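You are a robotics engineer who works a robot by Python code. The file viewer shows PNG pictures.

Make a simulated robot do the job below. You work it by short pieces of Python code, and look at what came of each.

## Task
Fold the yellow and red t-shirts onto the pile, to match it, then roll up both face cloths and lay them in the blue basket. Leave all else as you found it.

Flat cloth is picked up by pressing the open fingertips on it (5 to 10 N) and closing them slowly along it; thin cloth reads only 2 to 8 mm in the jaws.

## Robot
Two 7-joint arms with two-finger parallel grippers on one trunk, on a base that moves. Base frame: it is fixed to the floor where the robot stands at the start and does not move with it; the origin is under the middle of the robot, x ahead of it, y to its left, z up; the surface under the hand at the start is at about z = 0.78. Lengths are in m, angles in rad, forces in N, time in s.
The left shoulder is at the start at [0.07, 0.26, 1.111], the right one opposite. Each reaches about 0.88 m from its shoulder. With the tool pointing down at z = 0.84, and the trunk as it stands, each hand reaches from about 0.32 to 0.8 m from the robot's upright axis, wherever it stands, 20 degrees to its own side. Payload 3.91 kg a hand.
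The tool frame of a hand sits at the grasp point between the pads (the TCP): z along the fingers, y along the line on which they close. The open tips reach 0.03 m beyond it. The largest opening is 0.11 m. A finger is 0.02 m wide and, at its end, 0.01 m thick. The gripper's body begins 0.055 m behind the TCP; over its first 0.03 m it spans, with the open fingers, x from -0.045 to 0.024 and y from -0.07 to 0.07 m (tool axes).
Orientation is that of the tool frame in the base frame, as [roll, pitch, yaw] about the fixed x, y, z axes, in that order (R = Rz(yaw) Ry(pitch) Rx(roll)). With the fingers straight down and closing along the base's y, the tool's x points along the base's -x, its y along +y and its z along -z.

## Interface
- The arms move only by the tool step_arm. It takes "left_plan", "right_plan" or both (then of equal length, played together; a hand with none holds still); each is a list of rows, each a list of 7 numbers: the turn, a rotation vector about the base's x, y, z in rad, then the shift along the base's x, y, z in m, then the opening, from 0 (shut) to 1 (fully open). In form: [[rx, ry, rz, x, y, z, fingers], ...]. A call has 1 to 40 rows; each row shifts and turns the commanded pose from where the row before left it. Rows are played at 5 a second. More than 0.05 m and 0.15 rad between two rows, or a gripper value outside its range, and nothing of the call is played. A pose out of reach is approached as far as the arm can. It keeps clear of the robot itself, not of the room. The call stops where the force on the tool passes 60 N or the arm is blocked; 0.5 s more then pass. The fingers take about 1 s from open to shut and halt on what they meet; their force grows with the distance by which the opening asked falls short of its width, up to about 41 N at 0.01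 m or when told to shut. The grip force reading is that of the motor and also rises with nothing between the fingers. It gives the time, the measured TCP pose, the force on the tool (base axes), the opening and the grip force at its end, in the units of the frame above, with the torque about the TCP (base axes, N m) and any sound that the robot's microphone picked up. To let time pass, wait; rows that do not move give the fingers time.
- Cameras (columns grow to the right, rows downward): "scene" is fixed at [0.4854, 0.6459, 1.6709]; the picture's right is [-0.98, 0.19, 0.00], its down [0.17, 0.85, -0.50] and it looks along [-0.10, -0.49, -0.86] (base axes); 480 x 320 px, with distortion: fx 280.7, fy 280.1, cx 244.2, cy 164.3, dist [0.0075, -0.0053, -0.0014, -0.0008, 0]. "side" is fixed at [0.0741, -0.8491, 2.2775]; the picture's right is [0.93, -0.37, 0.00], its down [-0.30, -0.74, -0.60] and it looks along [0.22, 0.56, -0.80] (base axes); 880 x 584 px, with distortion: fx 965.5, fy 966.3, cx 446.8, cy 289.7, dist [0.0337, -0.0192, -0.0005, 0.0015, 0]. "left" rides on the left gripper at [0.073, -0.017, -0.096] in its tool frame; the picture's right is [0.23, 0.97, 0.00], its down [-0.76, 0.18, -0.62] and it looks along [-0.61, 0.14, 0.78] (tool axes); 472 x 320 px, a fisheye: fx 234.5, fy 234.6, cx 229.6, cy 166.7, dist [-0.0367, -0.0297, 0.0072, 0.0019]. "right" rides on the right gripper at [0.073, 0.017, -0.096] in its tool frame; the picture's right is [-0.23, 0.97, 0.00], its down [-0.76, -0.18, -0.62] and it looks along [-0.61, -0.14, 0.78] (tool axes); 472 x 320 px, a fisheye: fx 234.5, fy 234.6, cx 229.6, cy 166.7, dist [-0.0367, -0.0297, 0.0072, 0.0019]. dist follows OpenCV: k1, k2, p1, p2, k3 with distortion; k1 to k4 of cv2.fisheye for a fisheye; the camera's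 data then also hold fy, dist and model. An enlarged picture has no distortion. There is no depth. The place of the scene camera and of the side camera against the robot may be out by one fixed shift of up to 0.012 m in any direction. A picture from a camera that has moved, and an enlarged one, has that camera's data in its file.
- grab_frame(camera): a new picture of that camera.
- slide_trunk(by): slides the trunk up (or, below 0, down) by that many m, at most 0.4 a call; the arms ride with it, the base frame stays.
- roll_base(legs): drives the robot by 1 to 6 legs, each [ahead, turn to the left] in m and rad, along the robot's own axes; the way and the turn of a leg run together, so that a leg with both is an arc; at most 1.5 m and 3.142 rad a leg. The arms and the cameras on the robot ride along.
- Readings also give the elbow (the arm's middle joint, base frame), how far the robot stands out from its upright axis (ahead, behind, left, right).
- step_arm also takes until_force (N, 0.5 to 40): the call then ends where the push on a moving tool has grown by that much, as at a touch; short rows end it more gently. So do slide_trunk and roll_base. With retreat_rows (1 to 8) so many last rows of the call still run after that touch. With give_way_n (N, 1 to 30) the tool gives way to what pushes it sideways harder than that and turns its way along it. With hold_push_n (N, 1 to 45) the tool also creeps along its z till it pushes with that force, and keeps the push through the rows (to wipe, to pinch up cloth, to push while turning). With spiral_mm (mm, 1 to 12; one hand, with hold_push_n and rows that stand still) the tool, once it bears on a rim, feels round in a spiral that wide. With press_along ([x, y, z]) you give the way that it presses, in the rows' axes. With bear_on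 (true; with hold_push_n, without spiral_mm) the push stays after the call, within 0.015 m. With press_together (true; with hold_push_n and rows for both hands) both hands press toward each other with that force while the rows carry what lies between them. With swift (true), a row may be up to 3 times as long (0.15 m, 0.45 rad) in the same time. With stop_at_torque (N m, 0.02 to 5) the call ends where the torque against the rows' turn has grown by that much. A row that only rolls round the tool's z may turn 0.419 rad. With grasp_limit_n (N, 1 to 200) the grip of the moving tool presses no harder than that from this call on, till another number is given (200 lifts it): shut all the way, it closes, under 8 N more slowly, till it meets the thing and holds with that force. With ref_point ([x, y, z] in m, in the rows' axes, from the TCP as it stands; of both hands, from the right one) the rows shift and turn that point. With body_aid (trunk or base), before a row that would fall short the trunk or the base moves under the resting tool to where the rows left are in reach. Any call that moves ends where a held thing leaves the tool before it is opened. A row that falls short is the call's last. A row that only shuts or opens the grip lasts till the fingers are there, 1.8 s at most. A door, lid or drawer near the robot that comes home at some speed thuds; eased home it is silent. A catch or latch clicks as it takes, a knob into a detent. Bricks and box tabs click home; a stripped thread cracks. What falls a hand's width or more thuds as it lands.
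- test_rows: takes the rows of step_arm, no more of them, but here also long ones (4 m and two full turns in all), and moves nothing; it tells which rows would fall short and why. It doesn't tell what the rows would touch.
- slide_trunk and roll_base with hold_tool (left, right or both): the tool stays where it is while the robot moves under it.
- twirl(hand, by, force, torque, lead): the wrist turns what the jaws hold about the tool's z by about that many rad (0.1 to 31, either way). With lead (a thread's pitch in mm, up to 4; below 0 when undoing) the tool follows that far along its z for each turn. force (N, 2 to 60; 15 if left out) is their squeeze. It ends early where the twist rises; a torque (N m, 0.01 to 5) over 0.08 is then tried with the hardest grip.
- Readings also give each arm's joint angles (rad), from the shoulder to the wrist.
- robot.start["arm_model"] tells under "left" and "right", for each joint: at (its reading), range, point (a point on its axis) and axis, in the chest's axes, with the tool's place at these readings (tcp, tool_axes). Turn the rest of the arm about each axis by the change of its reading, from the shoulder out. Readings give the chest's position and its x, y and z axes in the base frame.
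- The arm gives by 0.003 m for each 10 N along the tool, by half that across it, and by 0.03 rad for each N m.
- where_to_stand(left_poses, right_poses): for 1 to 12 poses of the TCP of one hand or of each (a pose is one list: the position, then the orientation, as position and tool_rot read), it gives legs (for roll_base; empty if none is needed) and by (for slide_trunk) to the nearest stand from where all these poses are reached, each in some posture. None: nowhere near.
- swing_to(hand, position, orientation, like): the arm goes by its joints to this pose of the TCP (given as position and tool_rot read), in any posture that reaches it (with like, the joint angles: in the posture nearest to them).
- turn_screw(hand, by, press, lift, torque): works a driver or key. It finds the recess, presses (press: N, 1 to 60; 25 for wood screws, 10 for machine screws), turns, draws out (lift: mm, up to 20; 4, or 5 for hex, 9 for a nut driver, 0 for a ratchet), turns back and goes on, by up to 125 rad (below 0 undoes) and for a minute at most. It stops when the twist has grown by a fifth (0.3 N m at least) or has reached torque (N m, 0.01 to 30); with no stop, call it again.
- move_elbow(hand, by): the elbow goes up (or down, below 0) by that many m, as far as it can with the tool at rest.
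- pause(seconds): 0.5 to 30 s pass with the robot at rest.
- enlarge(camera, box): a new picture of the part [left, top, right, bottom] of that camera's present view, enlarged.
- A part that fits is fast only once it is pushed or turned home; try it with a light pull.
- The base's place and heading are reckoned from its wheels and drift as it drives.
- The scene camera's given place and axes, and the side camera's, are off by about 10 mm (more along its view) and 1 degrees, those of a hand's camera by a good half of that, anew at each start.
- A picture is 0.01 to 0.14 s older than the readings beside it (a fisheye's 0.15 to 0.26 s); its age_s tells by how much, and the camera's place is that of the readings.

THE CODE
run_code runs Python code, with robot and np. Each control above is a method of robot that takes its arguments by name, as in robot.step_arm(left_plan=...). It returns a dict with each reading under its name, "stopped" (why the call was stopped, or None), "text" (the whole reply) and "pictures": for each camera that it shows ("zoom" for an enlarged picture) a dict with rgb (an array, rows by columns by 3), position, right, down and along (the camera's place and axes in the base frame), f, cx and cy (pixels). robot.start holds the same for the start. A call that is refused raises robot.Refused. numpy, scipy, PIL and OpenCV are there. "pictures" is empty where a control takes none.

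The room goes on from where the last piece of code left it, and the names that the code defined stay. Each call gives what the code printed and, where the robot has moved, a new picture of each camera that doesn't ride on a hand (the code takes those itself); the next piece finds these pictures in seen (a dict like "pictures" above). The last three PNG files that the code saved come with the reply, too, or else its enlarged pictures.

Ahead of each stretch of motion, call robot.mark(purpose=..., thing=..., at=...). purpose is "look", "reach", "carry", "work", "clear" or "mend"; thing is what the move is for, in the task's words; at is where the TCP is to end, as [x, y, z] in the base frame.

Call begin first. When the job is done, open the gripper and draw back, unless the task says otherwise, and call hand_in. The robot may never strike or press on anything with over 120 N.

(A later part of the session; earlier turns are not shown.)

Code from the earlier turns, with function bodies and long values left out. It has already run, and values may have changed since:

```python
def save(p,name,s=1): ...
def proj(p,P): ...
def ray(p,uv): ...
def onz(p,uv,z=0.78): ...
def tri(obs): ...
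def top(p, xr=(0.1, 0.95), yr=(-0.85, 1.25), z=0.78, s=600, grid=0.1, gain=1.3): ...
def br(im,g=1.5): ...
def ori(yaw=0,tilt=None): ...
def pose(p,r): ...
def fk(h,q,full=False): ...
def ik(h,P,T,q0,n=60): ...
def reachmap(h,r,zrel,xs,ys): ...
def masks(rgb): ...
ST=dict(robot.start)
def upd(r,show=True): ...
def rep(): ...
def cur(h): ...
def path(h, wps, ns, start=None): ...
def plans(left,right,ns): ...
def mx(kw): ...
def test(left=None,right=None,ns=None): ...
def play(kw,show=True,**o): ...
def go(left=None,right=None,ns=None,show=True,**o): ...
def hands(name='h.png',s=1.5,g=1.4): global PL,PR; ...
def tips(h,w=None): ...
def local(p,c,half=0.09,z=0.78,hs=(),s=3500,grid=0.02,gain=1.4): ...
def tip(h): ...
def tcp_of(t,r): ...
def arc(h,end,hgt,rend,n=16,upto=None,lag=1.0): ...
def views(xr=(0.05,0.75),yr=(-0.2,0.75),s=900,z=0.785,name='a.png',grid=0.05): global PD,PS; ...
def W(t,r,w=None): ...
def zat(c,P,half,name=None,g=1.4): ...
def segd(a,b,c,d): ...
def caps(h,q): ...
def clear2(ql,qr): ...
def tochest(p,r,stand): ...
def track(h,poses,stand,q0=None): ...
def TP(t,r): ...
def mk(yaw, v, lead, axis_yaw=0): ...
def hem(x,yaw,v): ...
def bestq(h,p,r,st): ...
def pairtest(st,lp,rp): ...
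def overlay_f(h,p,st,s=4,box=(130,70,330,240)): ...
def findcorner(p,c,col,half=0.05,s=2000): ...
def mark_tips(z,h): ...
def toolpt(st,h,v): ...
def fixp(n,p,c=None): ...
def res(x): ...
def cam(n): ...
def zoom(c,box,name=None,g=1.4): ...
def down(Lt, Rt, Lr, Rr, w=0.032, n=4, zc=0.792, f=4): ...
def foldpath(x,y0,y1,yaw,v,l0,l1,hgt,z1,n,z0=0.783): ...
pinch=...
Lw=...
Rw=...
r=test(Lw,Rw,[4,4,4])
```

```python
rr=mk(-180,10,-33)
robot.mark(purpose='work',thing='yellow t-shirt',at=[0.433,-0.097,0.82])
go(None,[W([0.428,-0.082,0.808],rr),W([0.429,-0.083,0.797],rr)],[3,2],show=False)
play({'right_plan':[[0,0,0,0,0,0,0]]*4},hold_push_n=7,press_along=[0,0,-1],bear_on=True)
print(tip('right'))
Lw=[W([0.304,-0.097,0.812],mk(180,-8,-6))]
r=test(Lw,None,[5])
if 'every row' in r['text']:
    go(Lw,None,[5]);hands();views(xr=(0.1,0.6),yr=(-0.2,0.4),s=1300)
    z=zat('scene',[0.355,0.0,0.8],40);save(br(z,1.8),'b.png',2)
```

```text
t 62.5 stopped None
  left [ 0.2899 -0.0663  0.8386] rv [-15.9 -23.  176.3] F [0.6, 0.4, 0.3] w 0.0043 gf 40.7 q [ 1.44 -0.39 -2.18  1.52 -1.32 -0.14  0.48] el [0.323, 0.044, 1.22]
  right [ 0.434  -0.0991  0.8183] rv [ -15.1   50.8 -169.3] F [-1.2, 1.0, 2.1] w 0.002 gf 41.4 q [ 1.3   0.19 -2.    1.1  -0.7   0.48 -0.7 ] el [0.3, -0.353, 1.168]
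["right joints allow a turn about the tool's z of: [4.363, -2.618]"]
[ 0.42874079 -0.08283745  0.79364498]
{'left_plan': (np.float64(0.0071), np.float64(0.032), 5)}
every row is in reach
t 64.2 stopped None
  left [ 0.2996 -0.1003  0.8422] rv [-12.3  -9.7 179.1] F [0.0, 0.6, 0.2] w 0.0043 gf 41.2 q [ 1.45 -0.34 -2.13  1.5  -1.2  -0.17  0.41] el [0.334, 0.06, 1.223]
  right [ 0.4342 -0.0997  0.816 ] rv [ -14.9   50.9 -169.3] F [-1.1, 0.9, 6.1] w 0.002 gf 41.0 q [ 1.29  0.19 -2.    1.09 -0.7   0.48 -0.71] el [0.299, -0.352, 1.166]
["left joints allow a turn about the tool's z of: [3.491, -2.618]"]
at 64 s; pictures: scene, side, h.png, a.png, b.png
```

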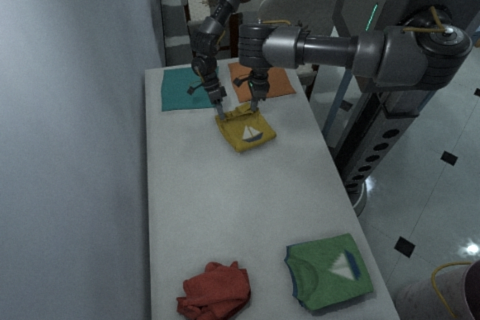

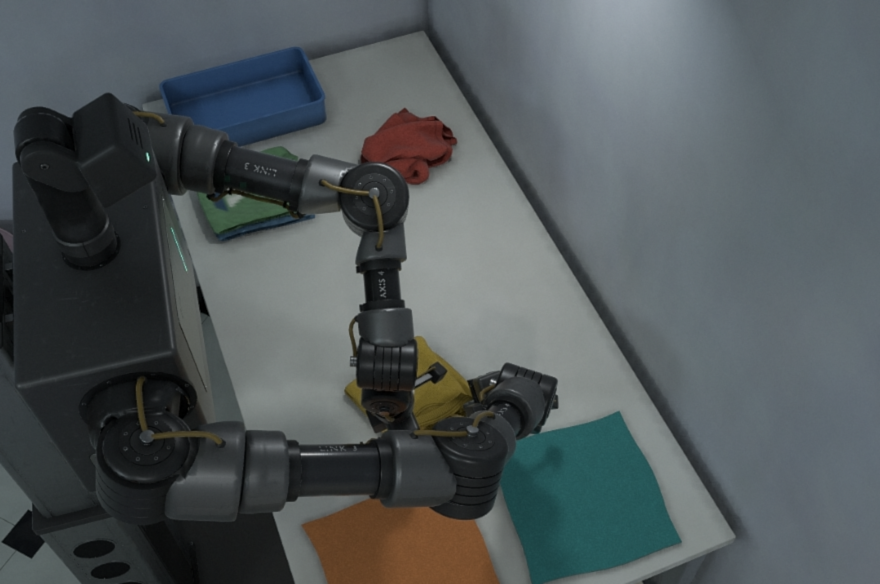

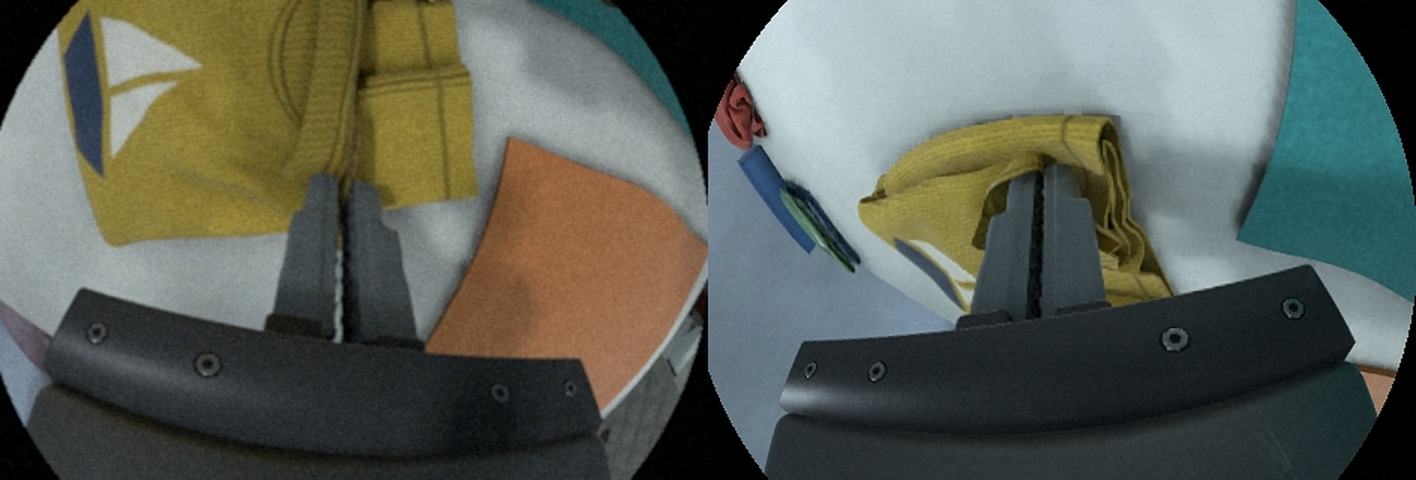

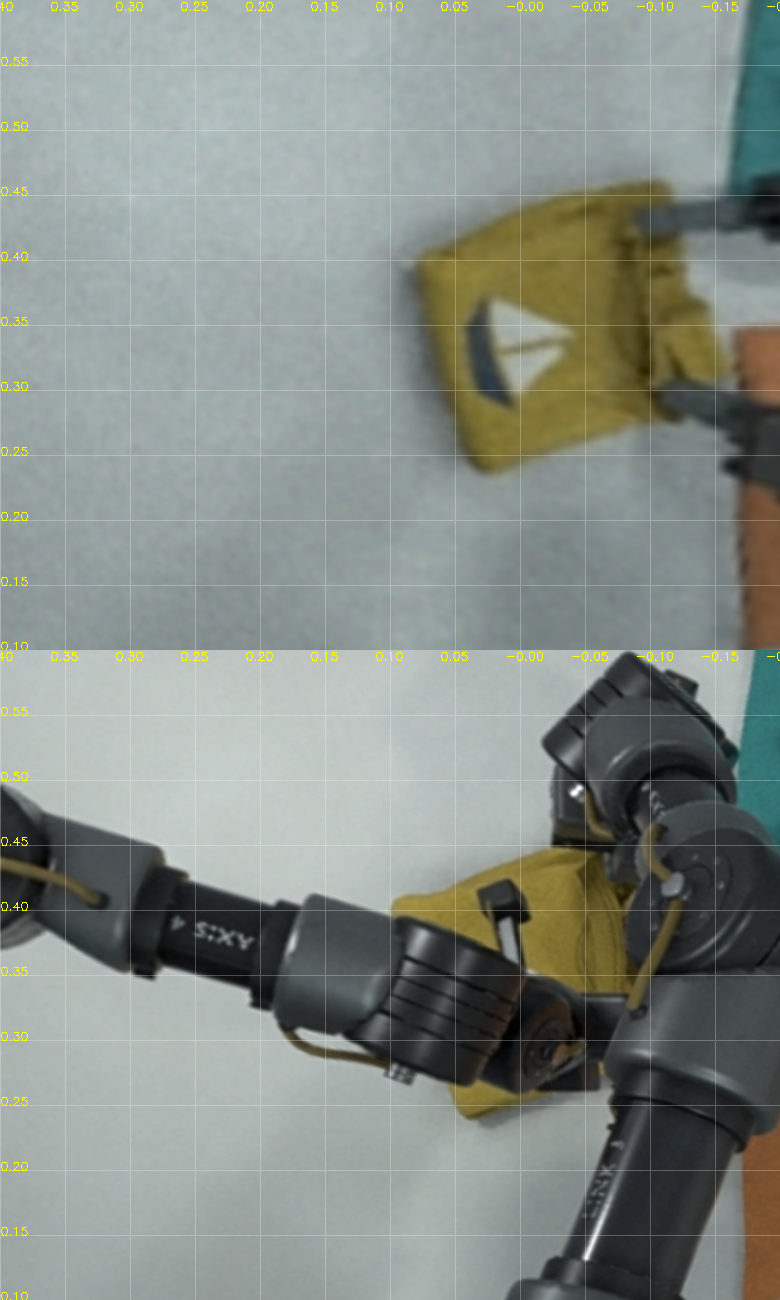

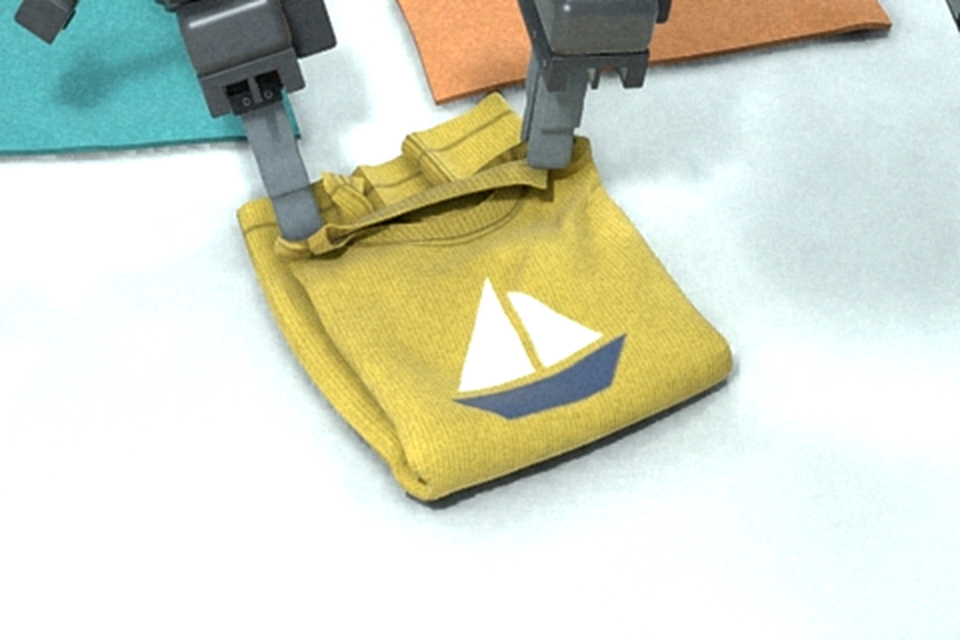

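```python
robot.mark(purpose='mend',thing='yellow t-shirt',at=[0.288,-0.078,0.835])
go([W([0.291,-0.072,0.806],mk(180,-8,-12))],None,[4],show=False)
tl=tip('left');tr=tip('right')
Lw=[W(tl+[0,-0.005,0.0],mk(180,-8,-14),0.014),W(tl+[0,-0.035,0.012],mk(180,-8,-8),0.016),W([0.27,-0.06,0.90],mk(180,-8,0),0.03)]
Rw=[W(tr+[0,-0.004,0.007],rr,0.014),W(tr+[0,-0.035,0.024],mk(-180,10,-28),0.016),W([0.43,-0.15,0.90],mk(-180,5,-10),0.03)]
robot.mark(purpose='clear',thing='yellow t-shirt',at=list(map(float,Lw[-1][0])))
r=test(Lw,Rw,[3,3,4])
if 'every row' in r['text']:
    go(Lw,Rw,[3,3,4]);hands();views(xr=(0.1,0.6),yr=(-0.2,0.4),s=1300)
    z=zat('scene',[0.355,0.0,0.8],40);save(br(z,1.8),'b.png',2)
```

```text
{'left_plan': (np.float64(0.0372), np.float64(0.035), 10), 'right_plan': (np.float64(0.0298), np.float64(0.081), 10)}
every row is in reach
t 69.2 stopped None
  left [ 0.266  -0.0596  0.9292] rv [-12.6  -0.3 179.3] F [0.0, 0.3, 0.2] w 0.0299 gf 0.1 q [ 1.65 -0.21 -2.02  1.99 -1.21 -0.21  0.71] el [0.359, 0.101, 1.3]
  right [ 0.432  -0.154   0.9269] rv [  -7.6   14.9 -178.6] F [-0.1, 0.0, -0.2] w 0.0302 gf 0.0 q [ 1.61  0.22 -2.01  1.46 -1.03  0.22 -0.43] el [0.314, -0.366, 1.283]
["left joints allow a turn about the tool's z of: [3.665, -2.269]", "right joints allow a turn about the tool's z of: [3.491, -2.793]"]
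at 69 s; pictures: scene, side, h.png, a.png, b.png
```

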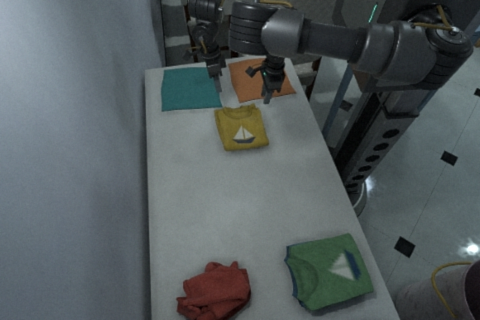

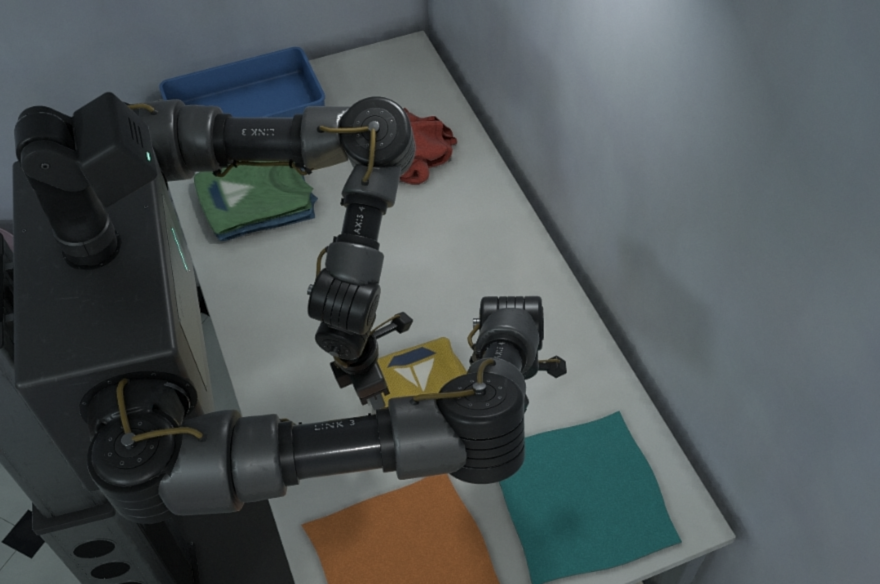

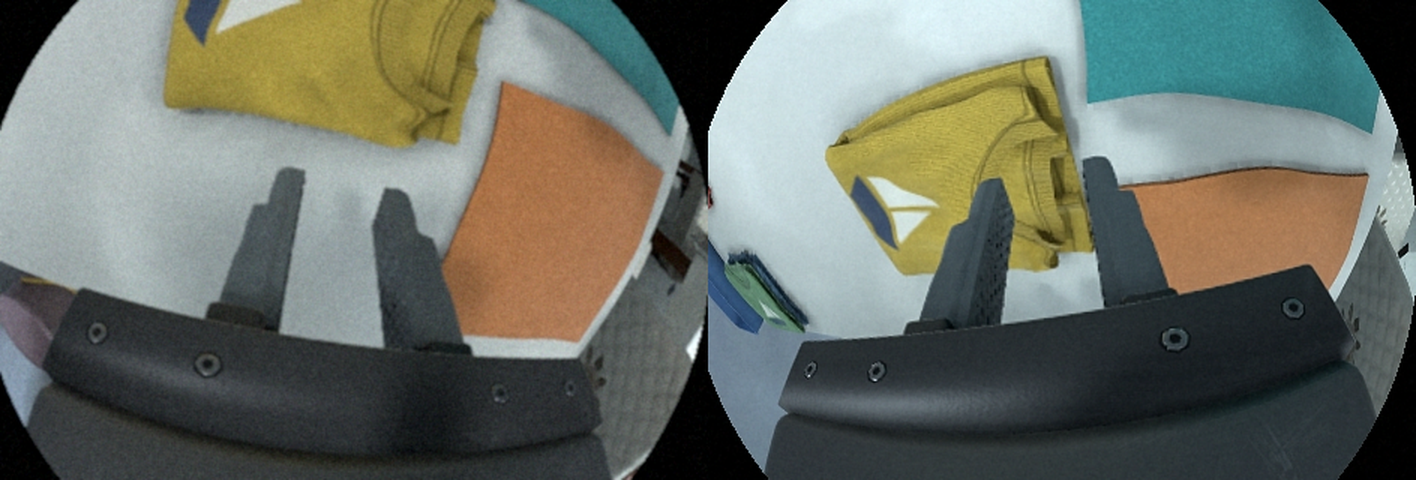

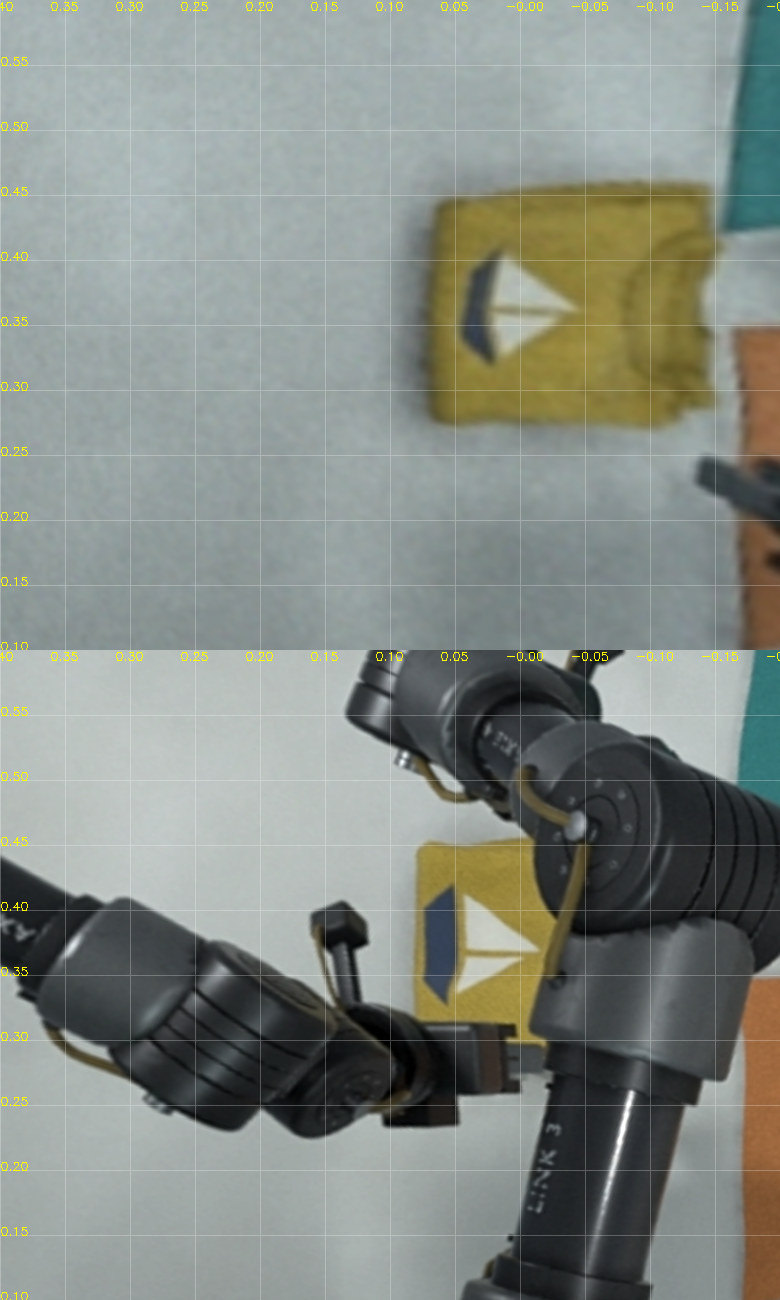

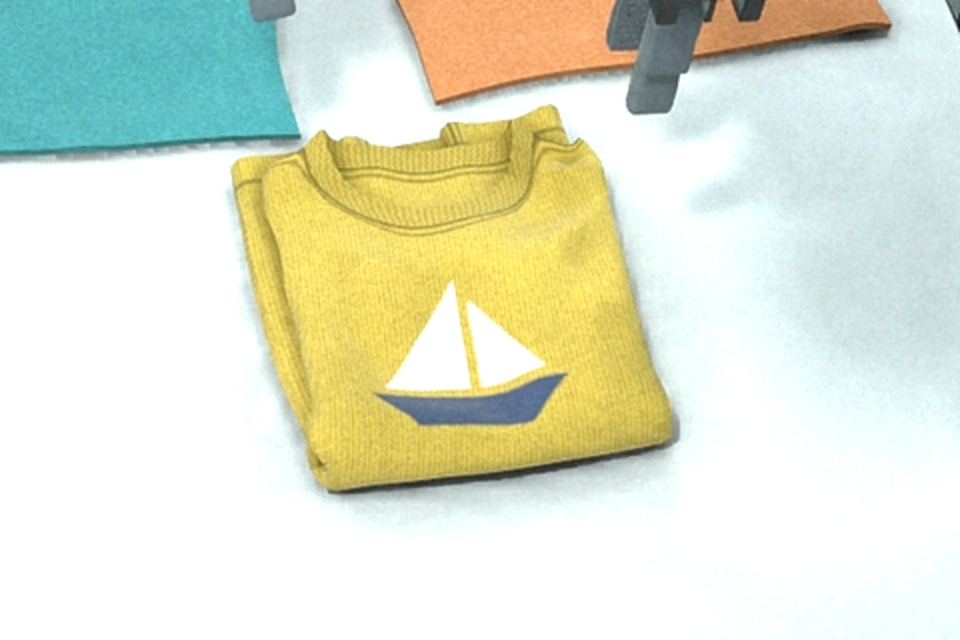

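```python
rl=mk(180,0,40);rr=mk(-180,0,-7)
Lw=[W([0.31,0.03,0.90],mk(180,-4,20),0.045),W([0.364,0.068,0.835],rl,0.05)]
Rw=[W([0.40,-0.14,0.88],mk(-180,2,-8),0.036),W([0.366,-0.120,0.83],rr,0.04)]
robot.mark(purpose='reach',thing='yellow t-shirt',at=[0.364,0.06,0.83])
r=test(Lw,Rw,[4,4])
if 'every row' in r['text']:
    go(Lw,Rw,[4,4]);hands()
    save(np.hstack([local(PL,(0.365,0.04),hs=['left'],z=0.797),local(PR,(0.365,-0.11),hs=['right'],z=0.786)]),'a.png')
for st in((-0.087,0,62,1.28),(-0.05,0.07,60,1.28),(-0.05,0.07,55,1.28),(-0.05,0.1,55,1.28)):
  for z in(0.83,0.9):
    el,er,c,ql,qr=pairtest(st,TP([0.125,0.55,z],mk(180,0,40,90)),TP([0.29,0.55,z],mk(-180,0,-7,90)))
    print(st,z,'%.3f %.3f c%.3f'%(el,er,c),np.round(ql,2),np.round(qr,2))
```

```text
{'left_plan': (np.float64(0.0317), np.float64(0.09), 8), 'right_plan': (np.float64(0.0194), np.float64(0.014), 8)}
every row is in reach
t 72.0 stopped None
  left [0.363  0.087  0.8584] rv [  -0.4  -61.4 -169. ] F [-0.3, 0.3, 0.1] w 0.0508 gf 0.0 q [ 1.26  0.76 -1.98  1.91 -0.4  -0.09 -0.53] el [0.314, 0.455, 1.181]
  right [ 0.3665 -0.1244  0.86  ] rv [  0.2 -11.5 179.5] F [-0.4, 0.2, 0.0] w 0.0403 gf 0.0 q [ 1.49  0.19 -2.05  1.68 -0.96 -0.1  -0.23] el [0.314, -0.357, 1.236]
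["left joints allow a turn about the tool's z of: [2.618, -3.665]", "right joints allow a turn about the tool's z of: [3.316, -2.967]"]
(-0.087, 0, 62, 1.28) 0.83 0.000 0.003 c0.100 [ 1.07  0.54 -1.53  1.53 -0.61 -0.22 -0.38] [ 1.4  -0.22 -2.54  0.39 -0.83  0.83 -1.04]
(-0.087, 0, 62, 1.28) 0.9 0.000 0.000 c0.100 [ 1.2   0.58 -1.52  1.68 -0.72 -0.23 -0.22] [ 1.5  -0.22 -2.3   0.36 -1.15  0.74 -1.3 ]
(-0.05, 0.07, 60, 1.28) 0.83 0.000 0.000 c0.100 [ 1.02  0.68 -1.6   1.86 -0.53 -0.43 -0.31] [ 1.6  -0.07 -2.44  1.12 -0.67  0.45 -0.72]
(-0.05, 0.07, 60, 1.28) 0.9 0.000 0.000 c0.100 [ 1.17  0.71 -1.59  2.   -0.67 -0.44 -0.1 ] [ 1.54  0.06 -1.87  1.11 -1.22  0.21 -1.02]
(-0.05, 0.07, 55, 1.28) 0.83 0.000 0.000 c0.100 [ 1.    0.79 -1.62  1.93 -0.46 -0.46 -0.29] [ 1.57 -0.21 -2.48  0.96 -0.65  0.55 -0.75]
(-0.05, 0.07, 55, 1.28) 0.9 0.000 0.000 c0.100 [ 1.17  0.83 -1.62  2.08 -0.63 -0.48 -0.08] [ 1.53 -0.1  -1.91  0.92 -1.23  0.28 -1.12]
(-0.05, 0.1, 55, 1.28) 0.83 0.000 0.000 c0.100 [ 1.28  0.7  -2.12  2.01 -0.16 -0.53 -0.16] [ 1.41 -0.03 -1.91  1.   -1.15  0.15 -1.11]
(-0.05, 0.1, 55, 1.28) 0.9 0.000 0.000 c0.100 [ 1.15  0.8  -1.64  2.16 -0.63 -0.57 -0.03] [ 1.53  0.01 -1.86  1.15 -1.22  0.19 -1.02]
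at 72 s; pictures: scene, side, h.png, a.png
```

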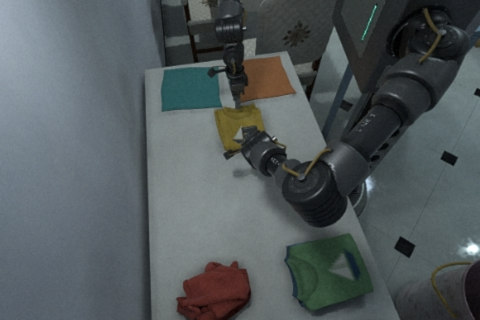

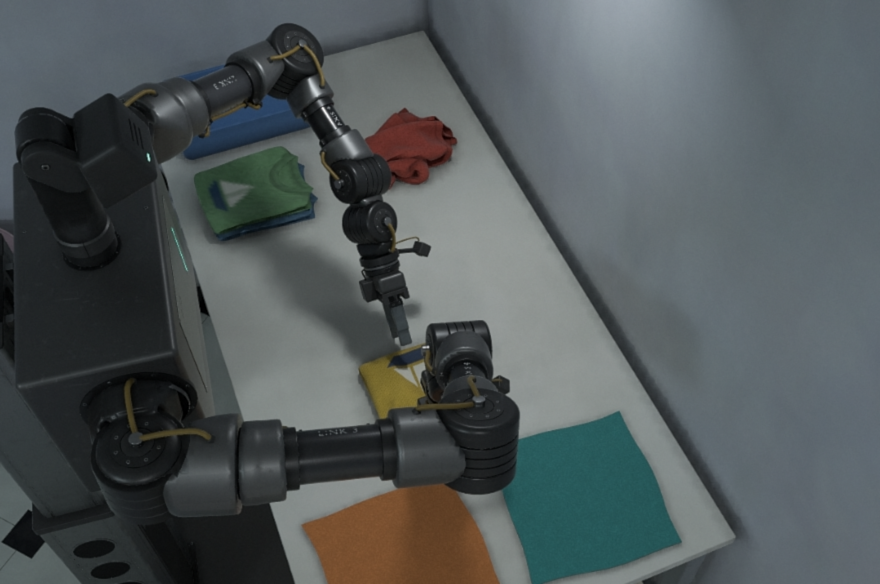

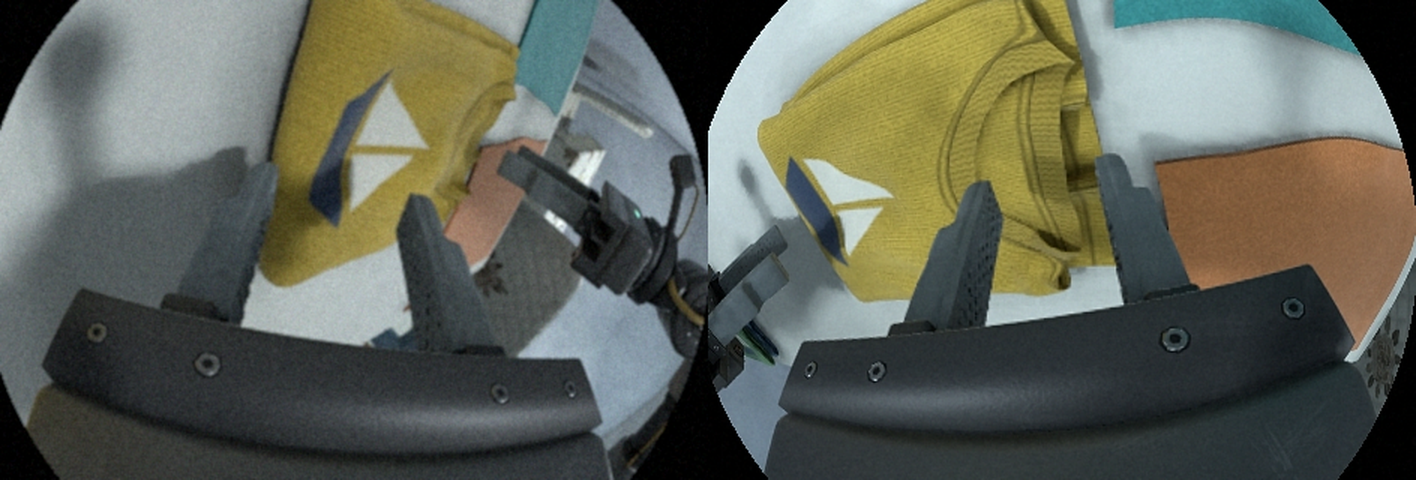

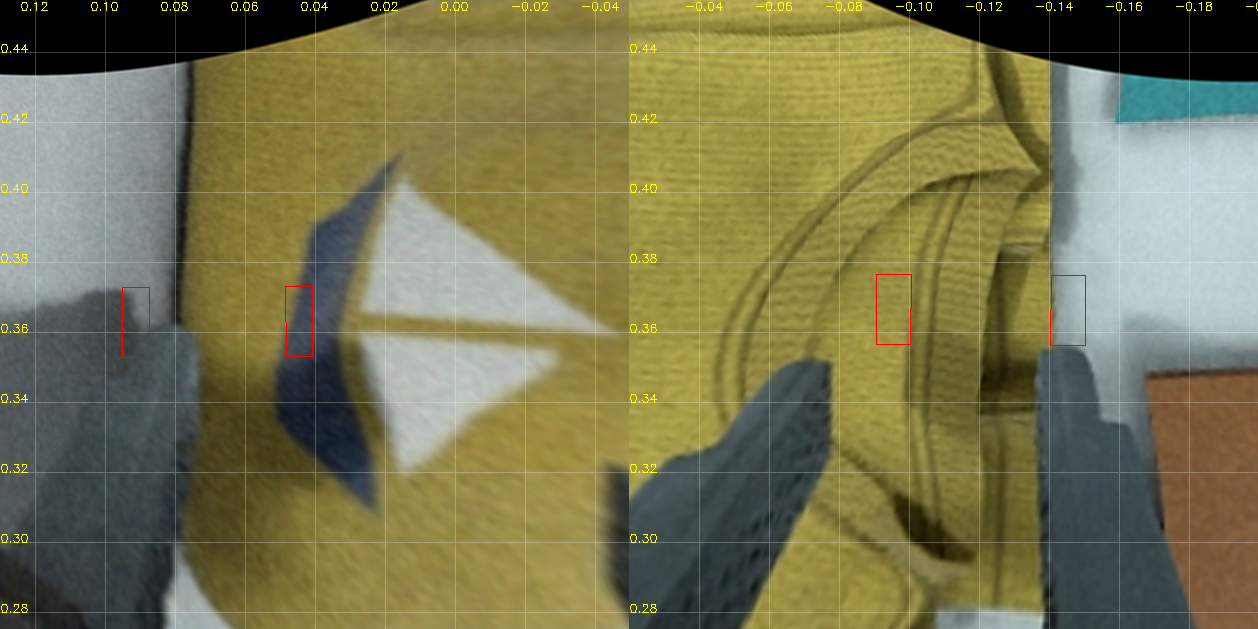

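```python
go([W([0.364,0.066,0.812],rl)],[W([0.364,-0.122,0.793],rr)],[3],show=False)
go([W([0.364,0.066,0.795],rl)],[W([0.364,-0.122,0.776],rr)],[5],until_force=4)
print(tip('left'),tip('right'))
pinch({'right':[0,1,0]},n=9,push=7);hands()
z=zat('scene',[0.365,-0.05,0.8],40);save(br(z,1.8),'b.png',2)
```

```text
t 74.8 stopped stopped in row 5 (left hand): the force on the tool changed by as much as was asked; the commanded pose now lies on the row's line, as far along as the tool got
  left [0.364  0.0858 0.8261] rv [   0.2  -61.6 -169.1] F [-0.8, 0.0, 1.3] w 0.0508 gf 0.1 q [ 1.19  0.73 -1.98  1.83 -0.35 -0.08 -0.59] el [0.311, 0.446, 1.159]
  right [ 0.3634 -0.1258  0.8136] rv [ -0.3 -10.5 179.6] F [-0.1, 0.0, 0.2] w 0.0403 gf 0.1 q [ 1.4   0.17 -2.09  1.59 -0.92 -0.15 -0.3 ] el [0.31, -0.349, 1.201]
STOP: stopped in row 5 (left hand): the force on the tool changed by as much as was asked; the commanded pose now lies on the row's line, as far along as the tool got
["left joints allow a turn about the tool's z of: [2.618, -3.84]", "right joints allow a turn about the tool's z of: [3.491, -2.967]", "stopped in row 5 (left hand): the force on the tool changed by as much as was asked; the commanded pose now lies on the row's line, as far along as the tool got"]
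[0.36408453 0.06650591 0.8031276 ] [ 0.36349637 -0.12231033  0.78380381]
t 78.0 stopped None
  left [0.3636 0.0854 0.8263] rv [   0.3  -61.6 -169.1] F [-0.2, 0.0, 0.2] w 0.0508 gf 0.2 q [ 1.19  0.73 -1.98  1.83 -0.35 -0.08 -0.59] el [0.311, 0.446, 1.159]
  right [ 0.3643 -0.1081  0.8123] rv [   0.9   11.1 -179.3] F [0.3, -1.6, 7.4] w 0.0058 gf 9.0 q [ 1.39  0.14 -2.08  1.57 -0.92 -0.15 -0.29] el [0.312, -0.335, 1.197]
["right joints allow a turn about the tool's z of: [3.491, -2.967]"]
at 78 s; pictures: scene, side, h.png, b.png
```

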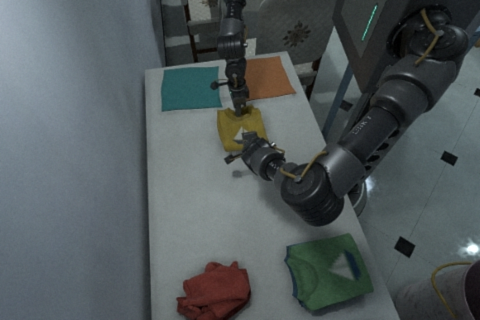

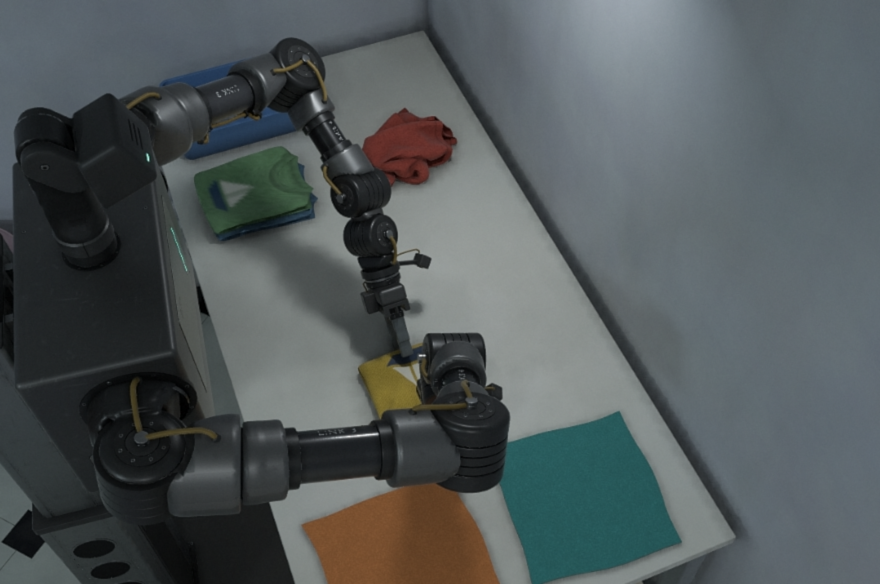

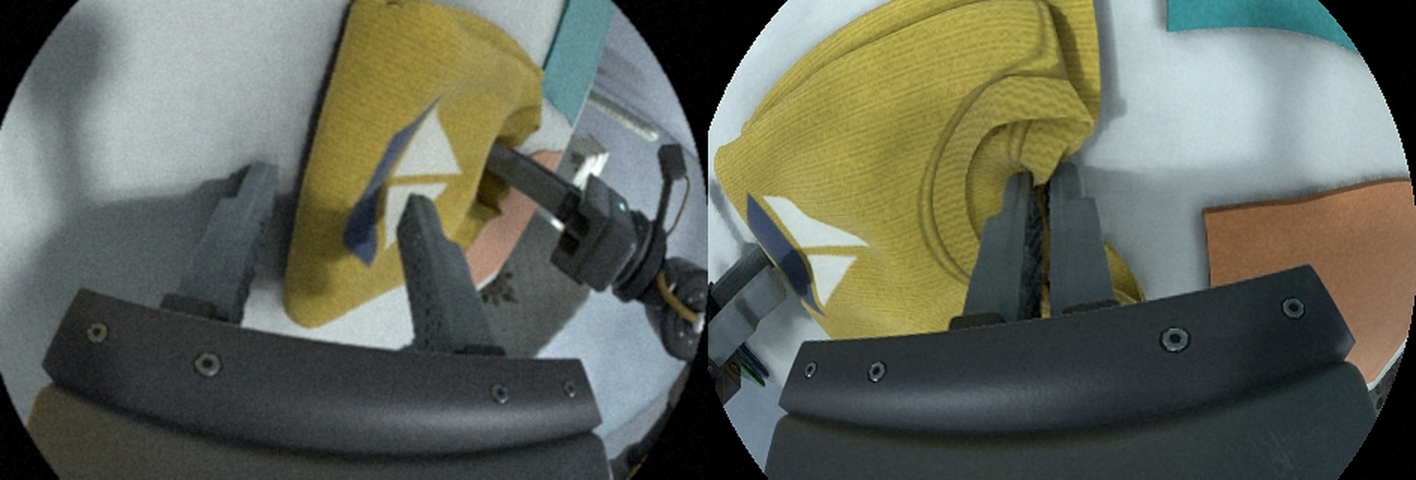

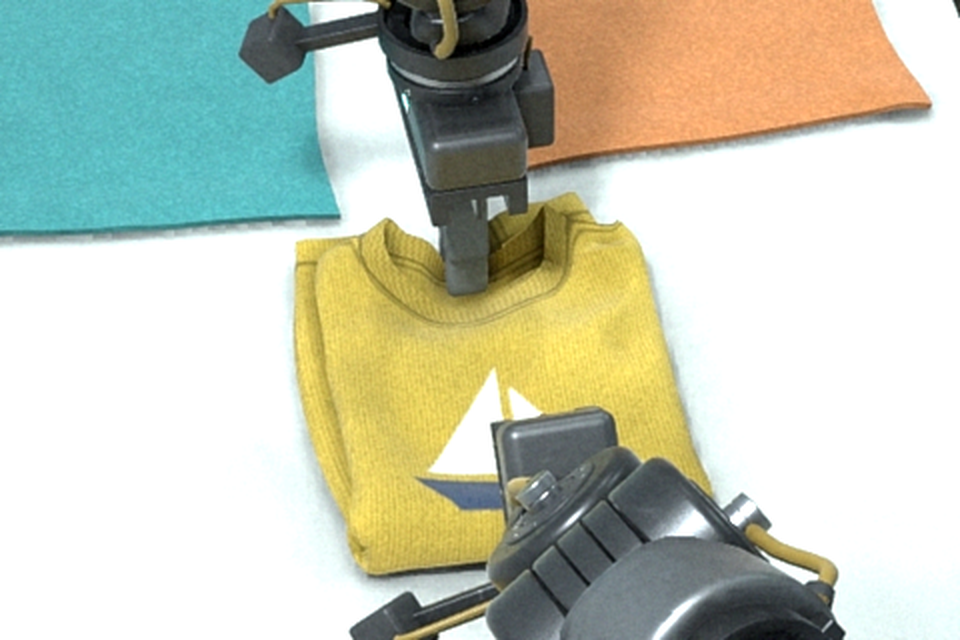

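```python
go([W([0.364,0.043,0.8035],rl)],None,[4],show=False)
u=np.array([0,np.cos(np.radians(40)),-np.sin(np.radians(40))])
t0=tip('left')
go([W(t0+u*0.0195,rl,0.006),W(t0+u*0.0195,rl,0.0),W(t0+u*0.0195,rl,0.0)],None,[7,1,2]);hands('c.png')
print(tip('left'),tip('right'))
if ST['left_grip_width']>0.004:
    robot.mark(purpose='carry',thing='yellow t-shirt',at=[0.364,0.08,0.86])
    tl=tip('left');tr=tip('right')
    go([W([0.364,tl[1]+0.002,0.835],rl)],[W([0.364,tr[1]-0.002,0.83],mk(-180,0,-12))],[5]);hands()
    z=zat('scene',[0.365,-0.05,0.82],40);save(br(z,1.8),'b.png',2)
```

```text
t 87.4 stopped None
  left [0.3655 0.0772 0.8142] rv [  0.5  61.7 169. ] F [-0.2, -1.1, 2.3] w 0.0076 gf 10.1 q [ 1.17  0.7  -1.97  1.78 -0.35 -0.06 -0.6 ] el [0.314, 0.436, 1.149]
  right [ 0.3643 -0.108   0.8124] rv [   0.9   11.3 -179.3] F [0.3, -0.8, 7.0] w 0.0058 gf 8.7 q [ 1.39  0.14 -2.08  1.57 -0.92 -0.16 -0.29] el [0.312, -0.335, 1.197]
["left joints allow a turn about the tool's z of: [2.618, -3.84]"]
[0.36532728 0.05788325 0.79124715] [ 0.36457884 -0.10424068  0.78263778]
t 89.5 stopped None
  left [0.363  0.0792 0.8571] rv [-1.000e-01  6.180e+01  1.688e+02] F [-0.2, -0.7, 0.0] w 0.0072 gf 8.9 q [ 1.24  0.75 -1.94  1.9  -0.42 -0.1  -0.54] el [0.314, 0.451, 1.174]
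  right [ 0.3631 -0.1125  0.857 ] rv [  0.4 -18.  178.9] F [-0.2, 0.6, -0.5] w 0.0052 gf 6.7 q [ 1.45  0.22 -2.01  1.69 -0.92 -0.11 -0.26] el [0.309, -0.368, 1.223]
["left joints allow a turn about the tool's z of: [2.618, -3.665]", "right joints allow a turn about the tool's z of: [3.491, -2.967]"]
at 90 s; pictures: scene, side, c.png, h.png, b.png
```

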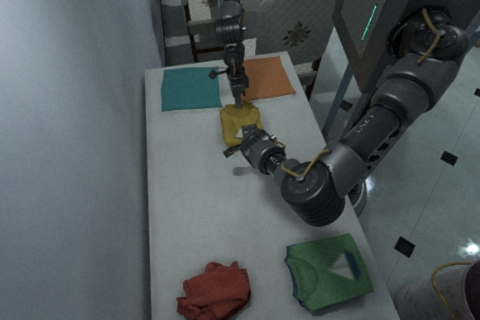

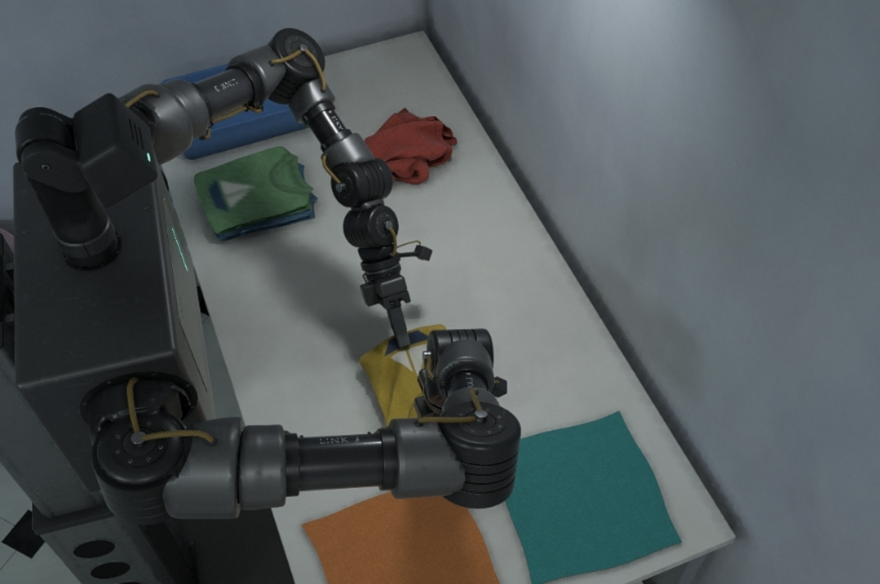

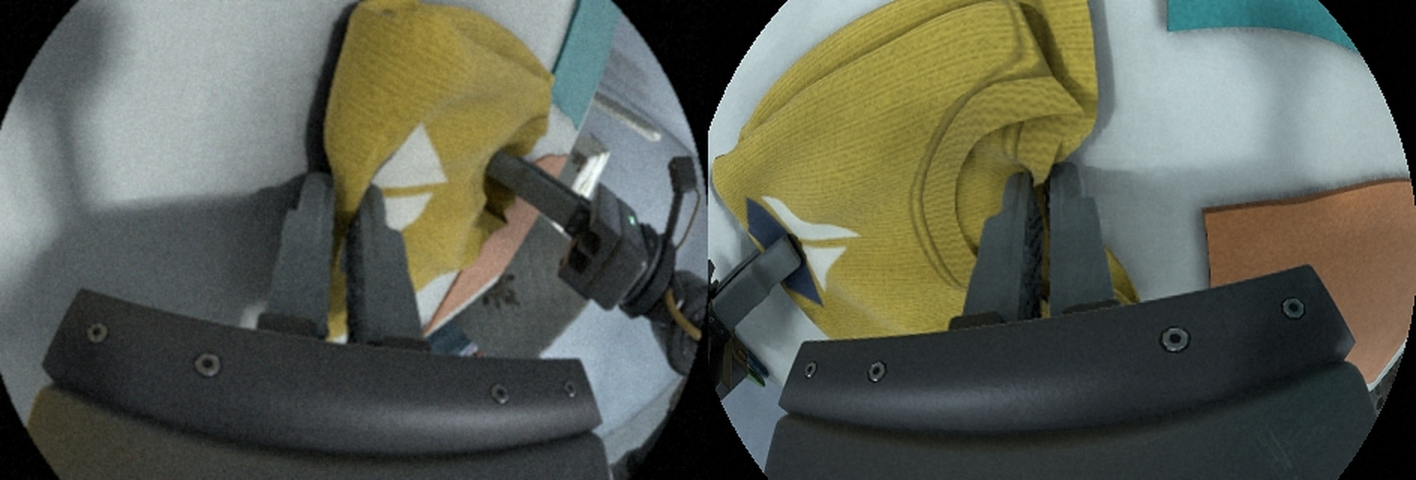

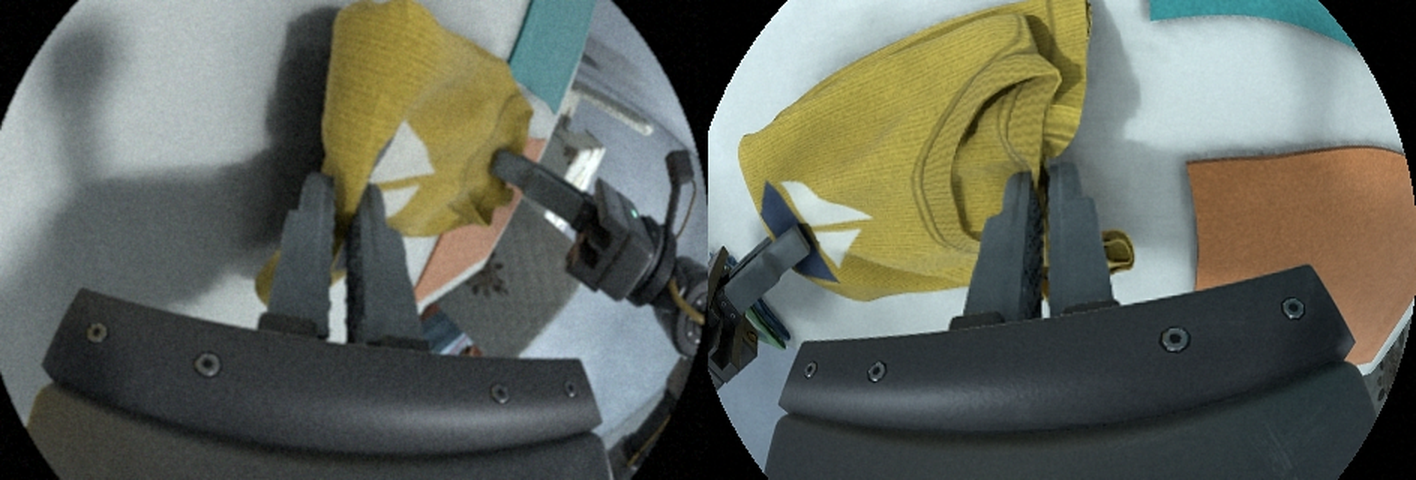

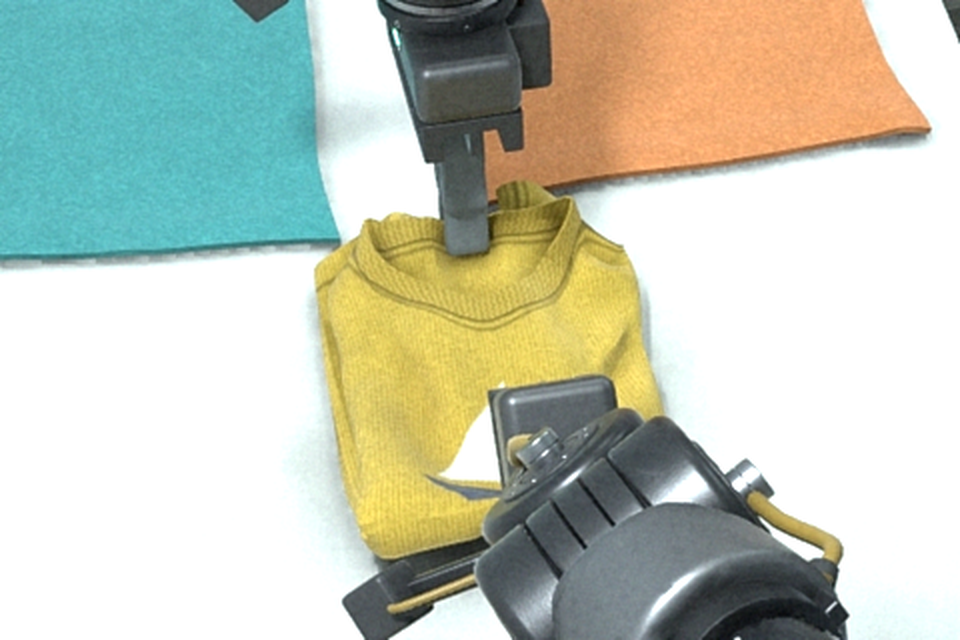

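```python
robot.mark(purpose='carry',thing='yellow t-shirt',at=[0.29,0.55,0.86])
Lw=[W([0.375,0.062,0.885],mk(180,0,40,6)),W([0.423,0.050,0.92],mk(180,0,40,25))]
Rw=[W([0.393,-0.107,0.882],mk(-180,0,-12,6)),W([0.495,-0.104,0.917],mk(-180,0,-12,25))]
r=test(Lw,Rw,[4,6])
if 'every row' in r['text']:
    go(Lw,Rw,[4,6]);hands()
    z=zat('scene',[0.46,-0.03,0.88],45);save(br(z,1.8),'b.png',2)
    z=zat('side',[0.46,-0.03,0.88],80);save(br(z,1.5),'c.png')
```

```text
{'left_plan': (np.float64(0.0152), np.float64(0.055), 10), 'right_plan': (np.float64(0.0225), np.float64(0.055), 10)}
every row is in reach
t 93.2 stopped None
  left [0.4151 0.0673 0.9433] rv [  12.1  -53.3 -146.5] F [0.4, -1.5, 0.2] w 0.007 gf 8.3 q [ 1.4   0.75 -1.87  2.07 -0.52 -0.42  0.01] el [0.328, 0.448, 1.221]
  right [ 0.4987 -0.1099  0.9457] rv [  -3.7   16.6 -154.3] F [-0.8, 1.4, 0.0] w 0.0052 gf 6.6 q [ 1.64  0.   -2.1   1.07 -0.99  0.49 -0.95] el [0.327, -0.287, 1.291]
["left joints allow a turn about the tool's z of: [3.142, -2.967]", "right joints allow a turn about the tool's z of: [4.189, -2.443]"]
at 94 s; pictures: scene, side, h.png, b.png, c.png
```

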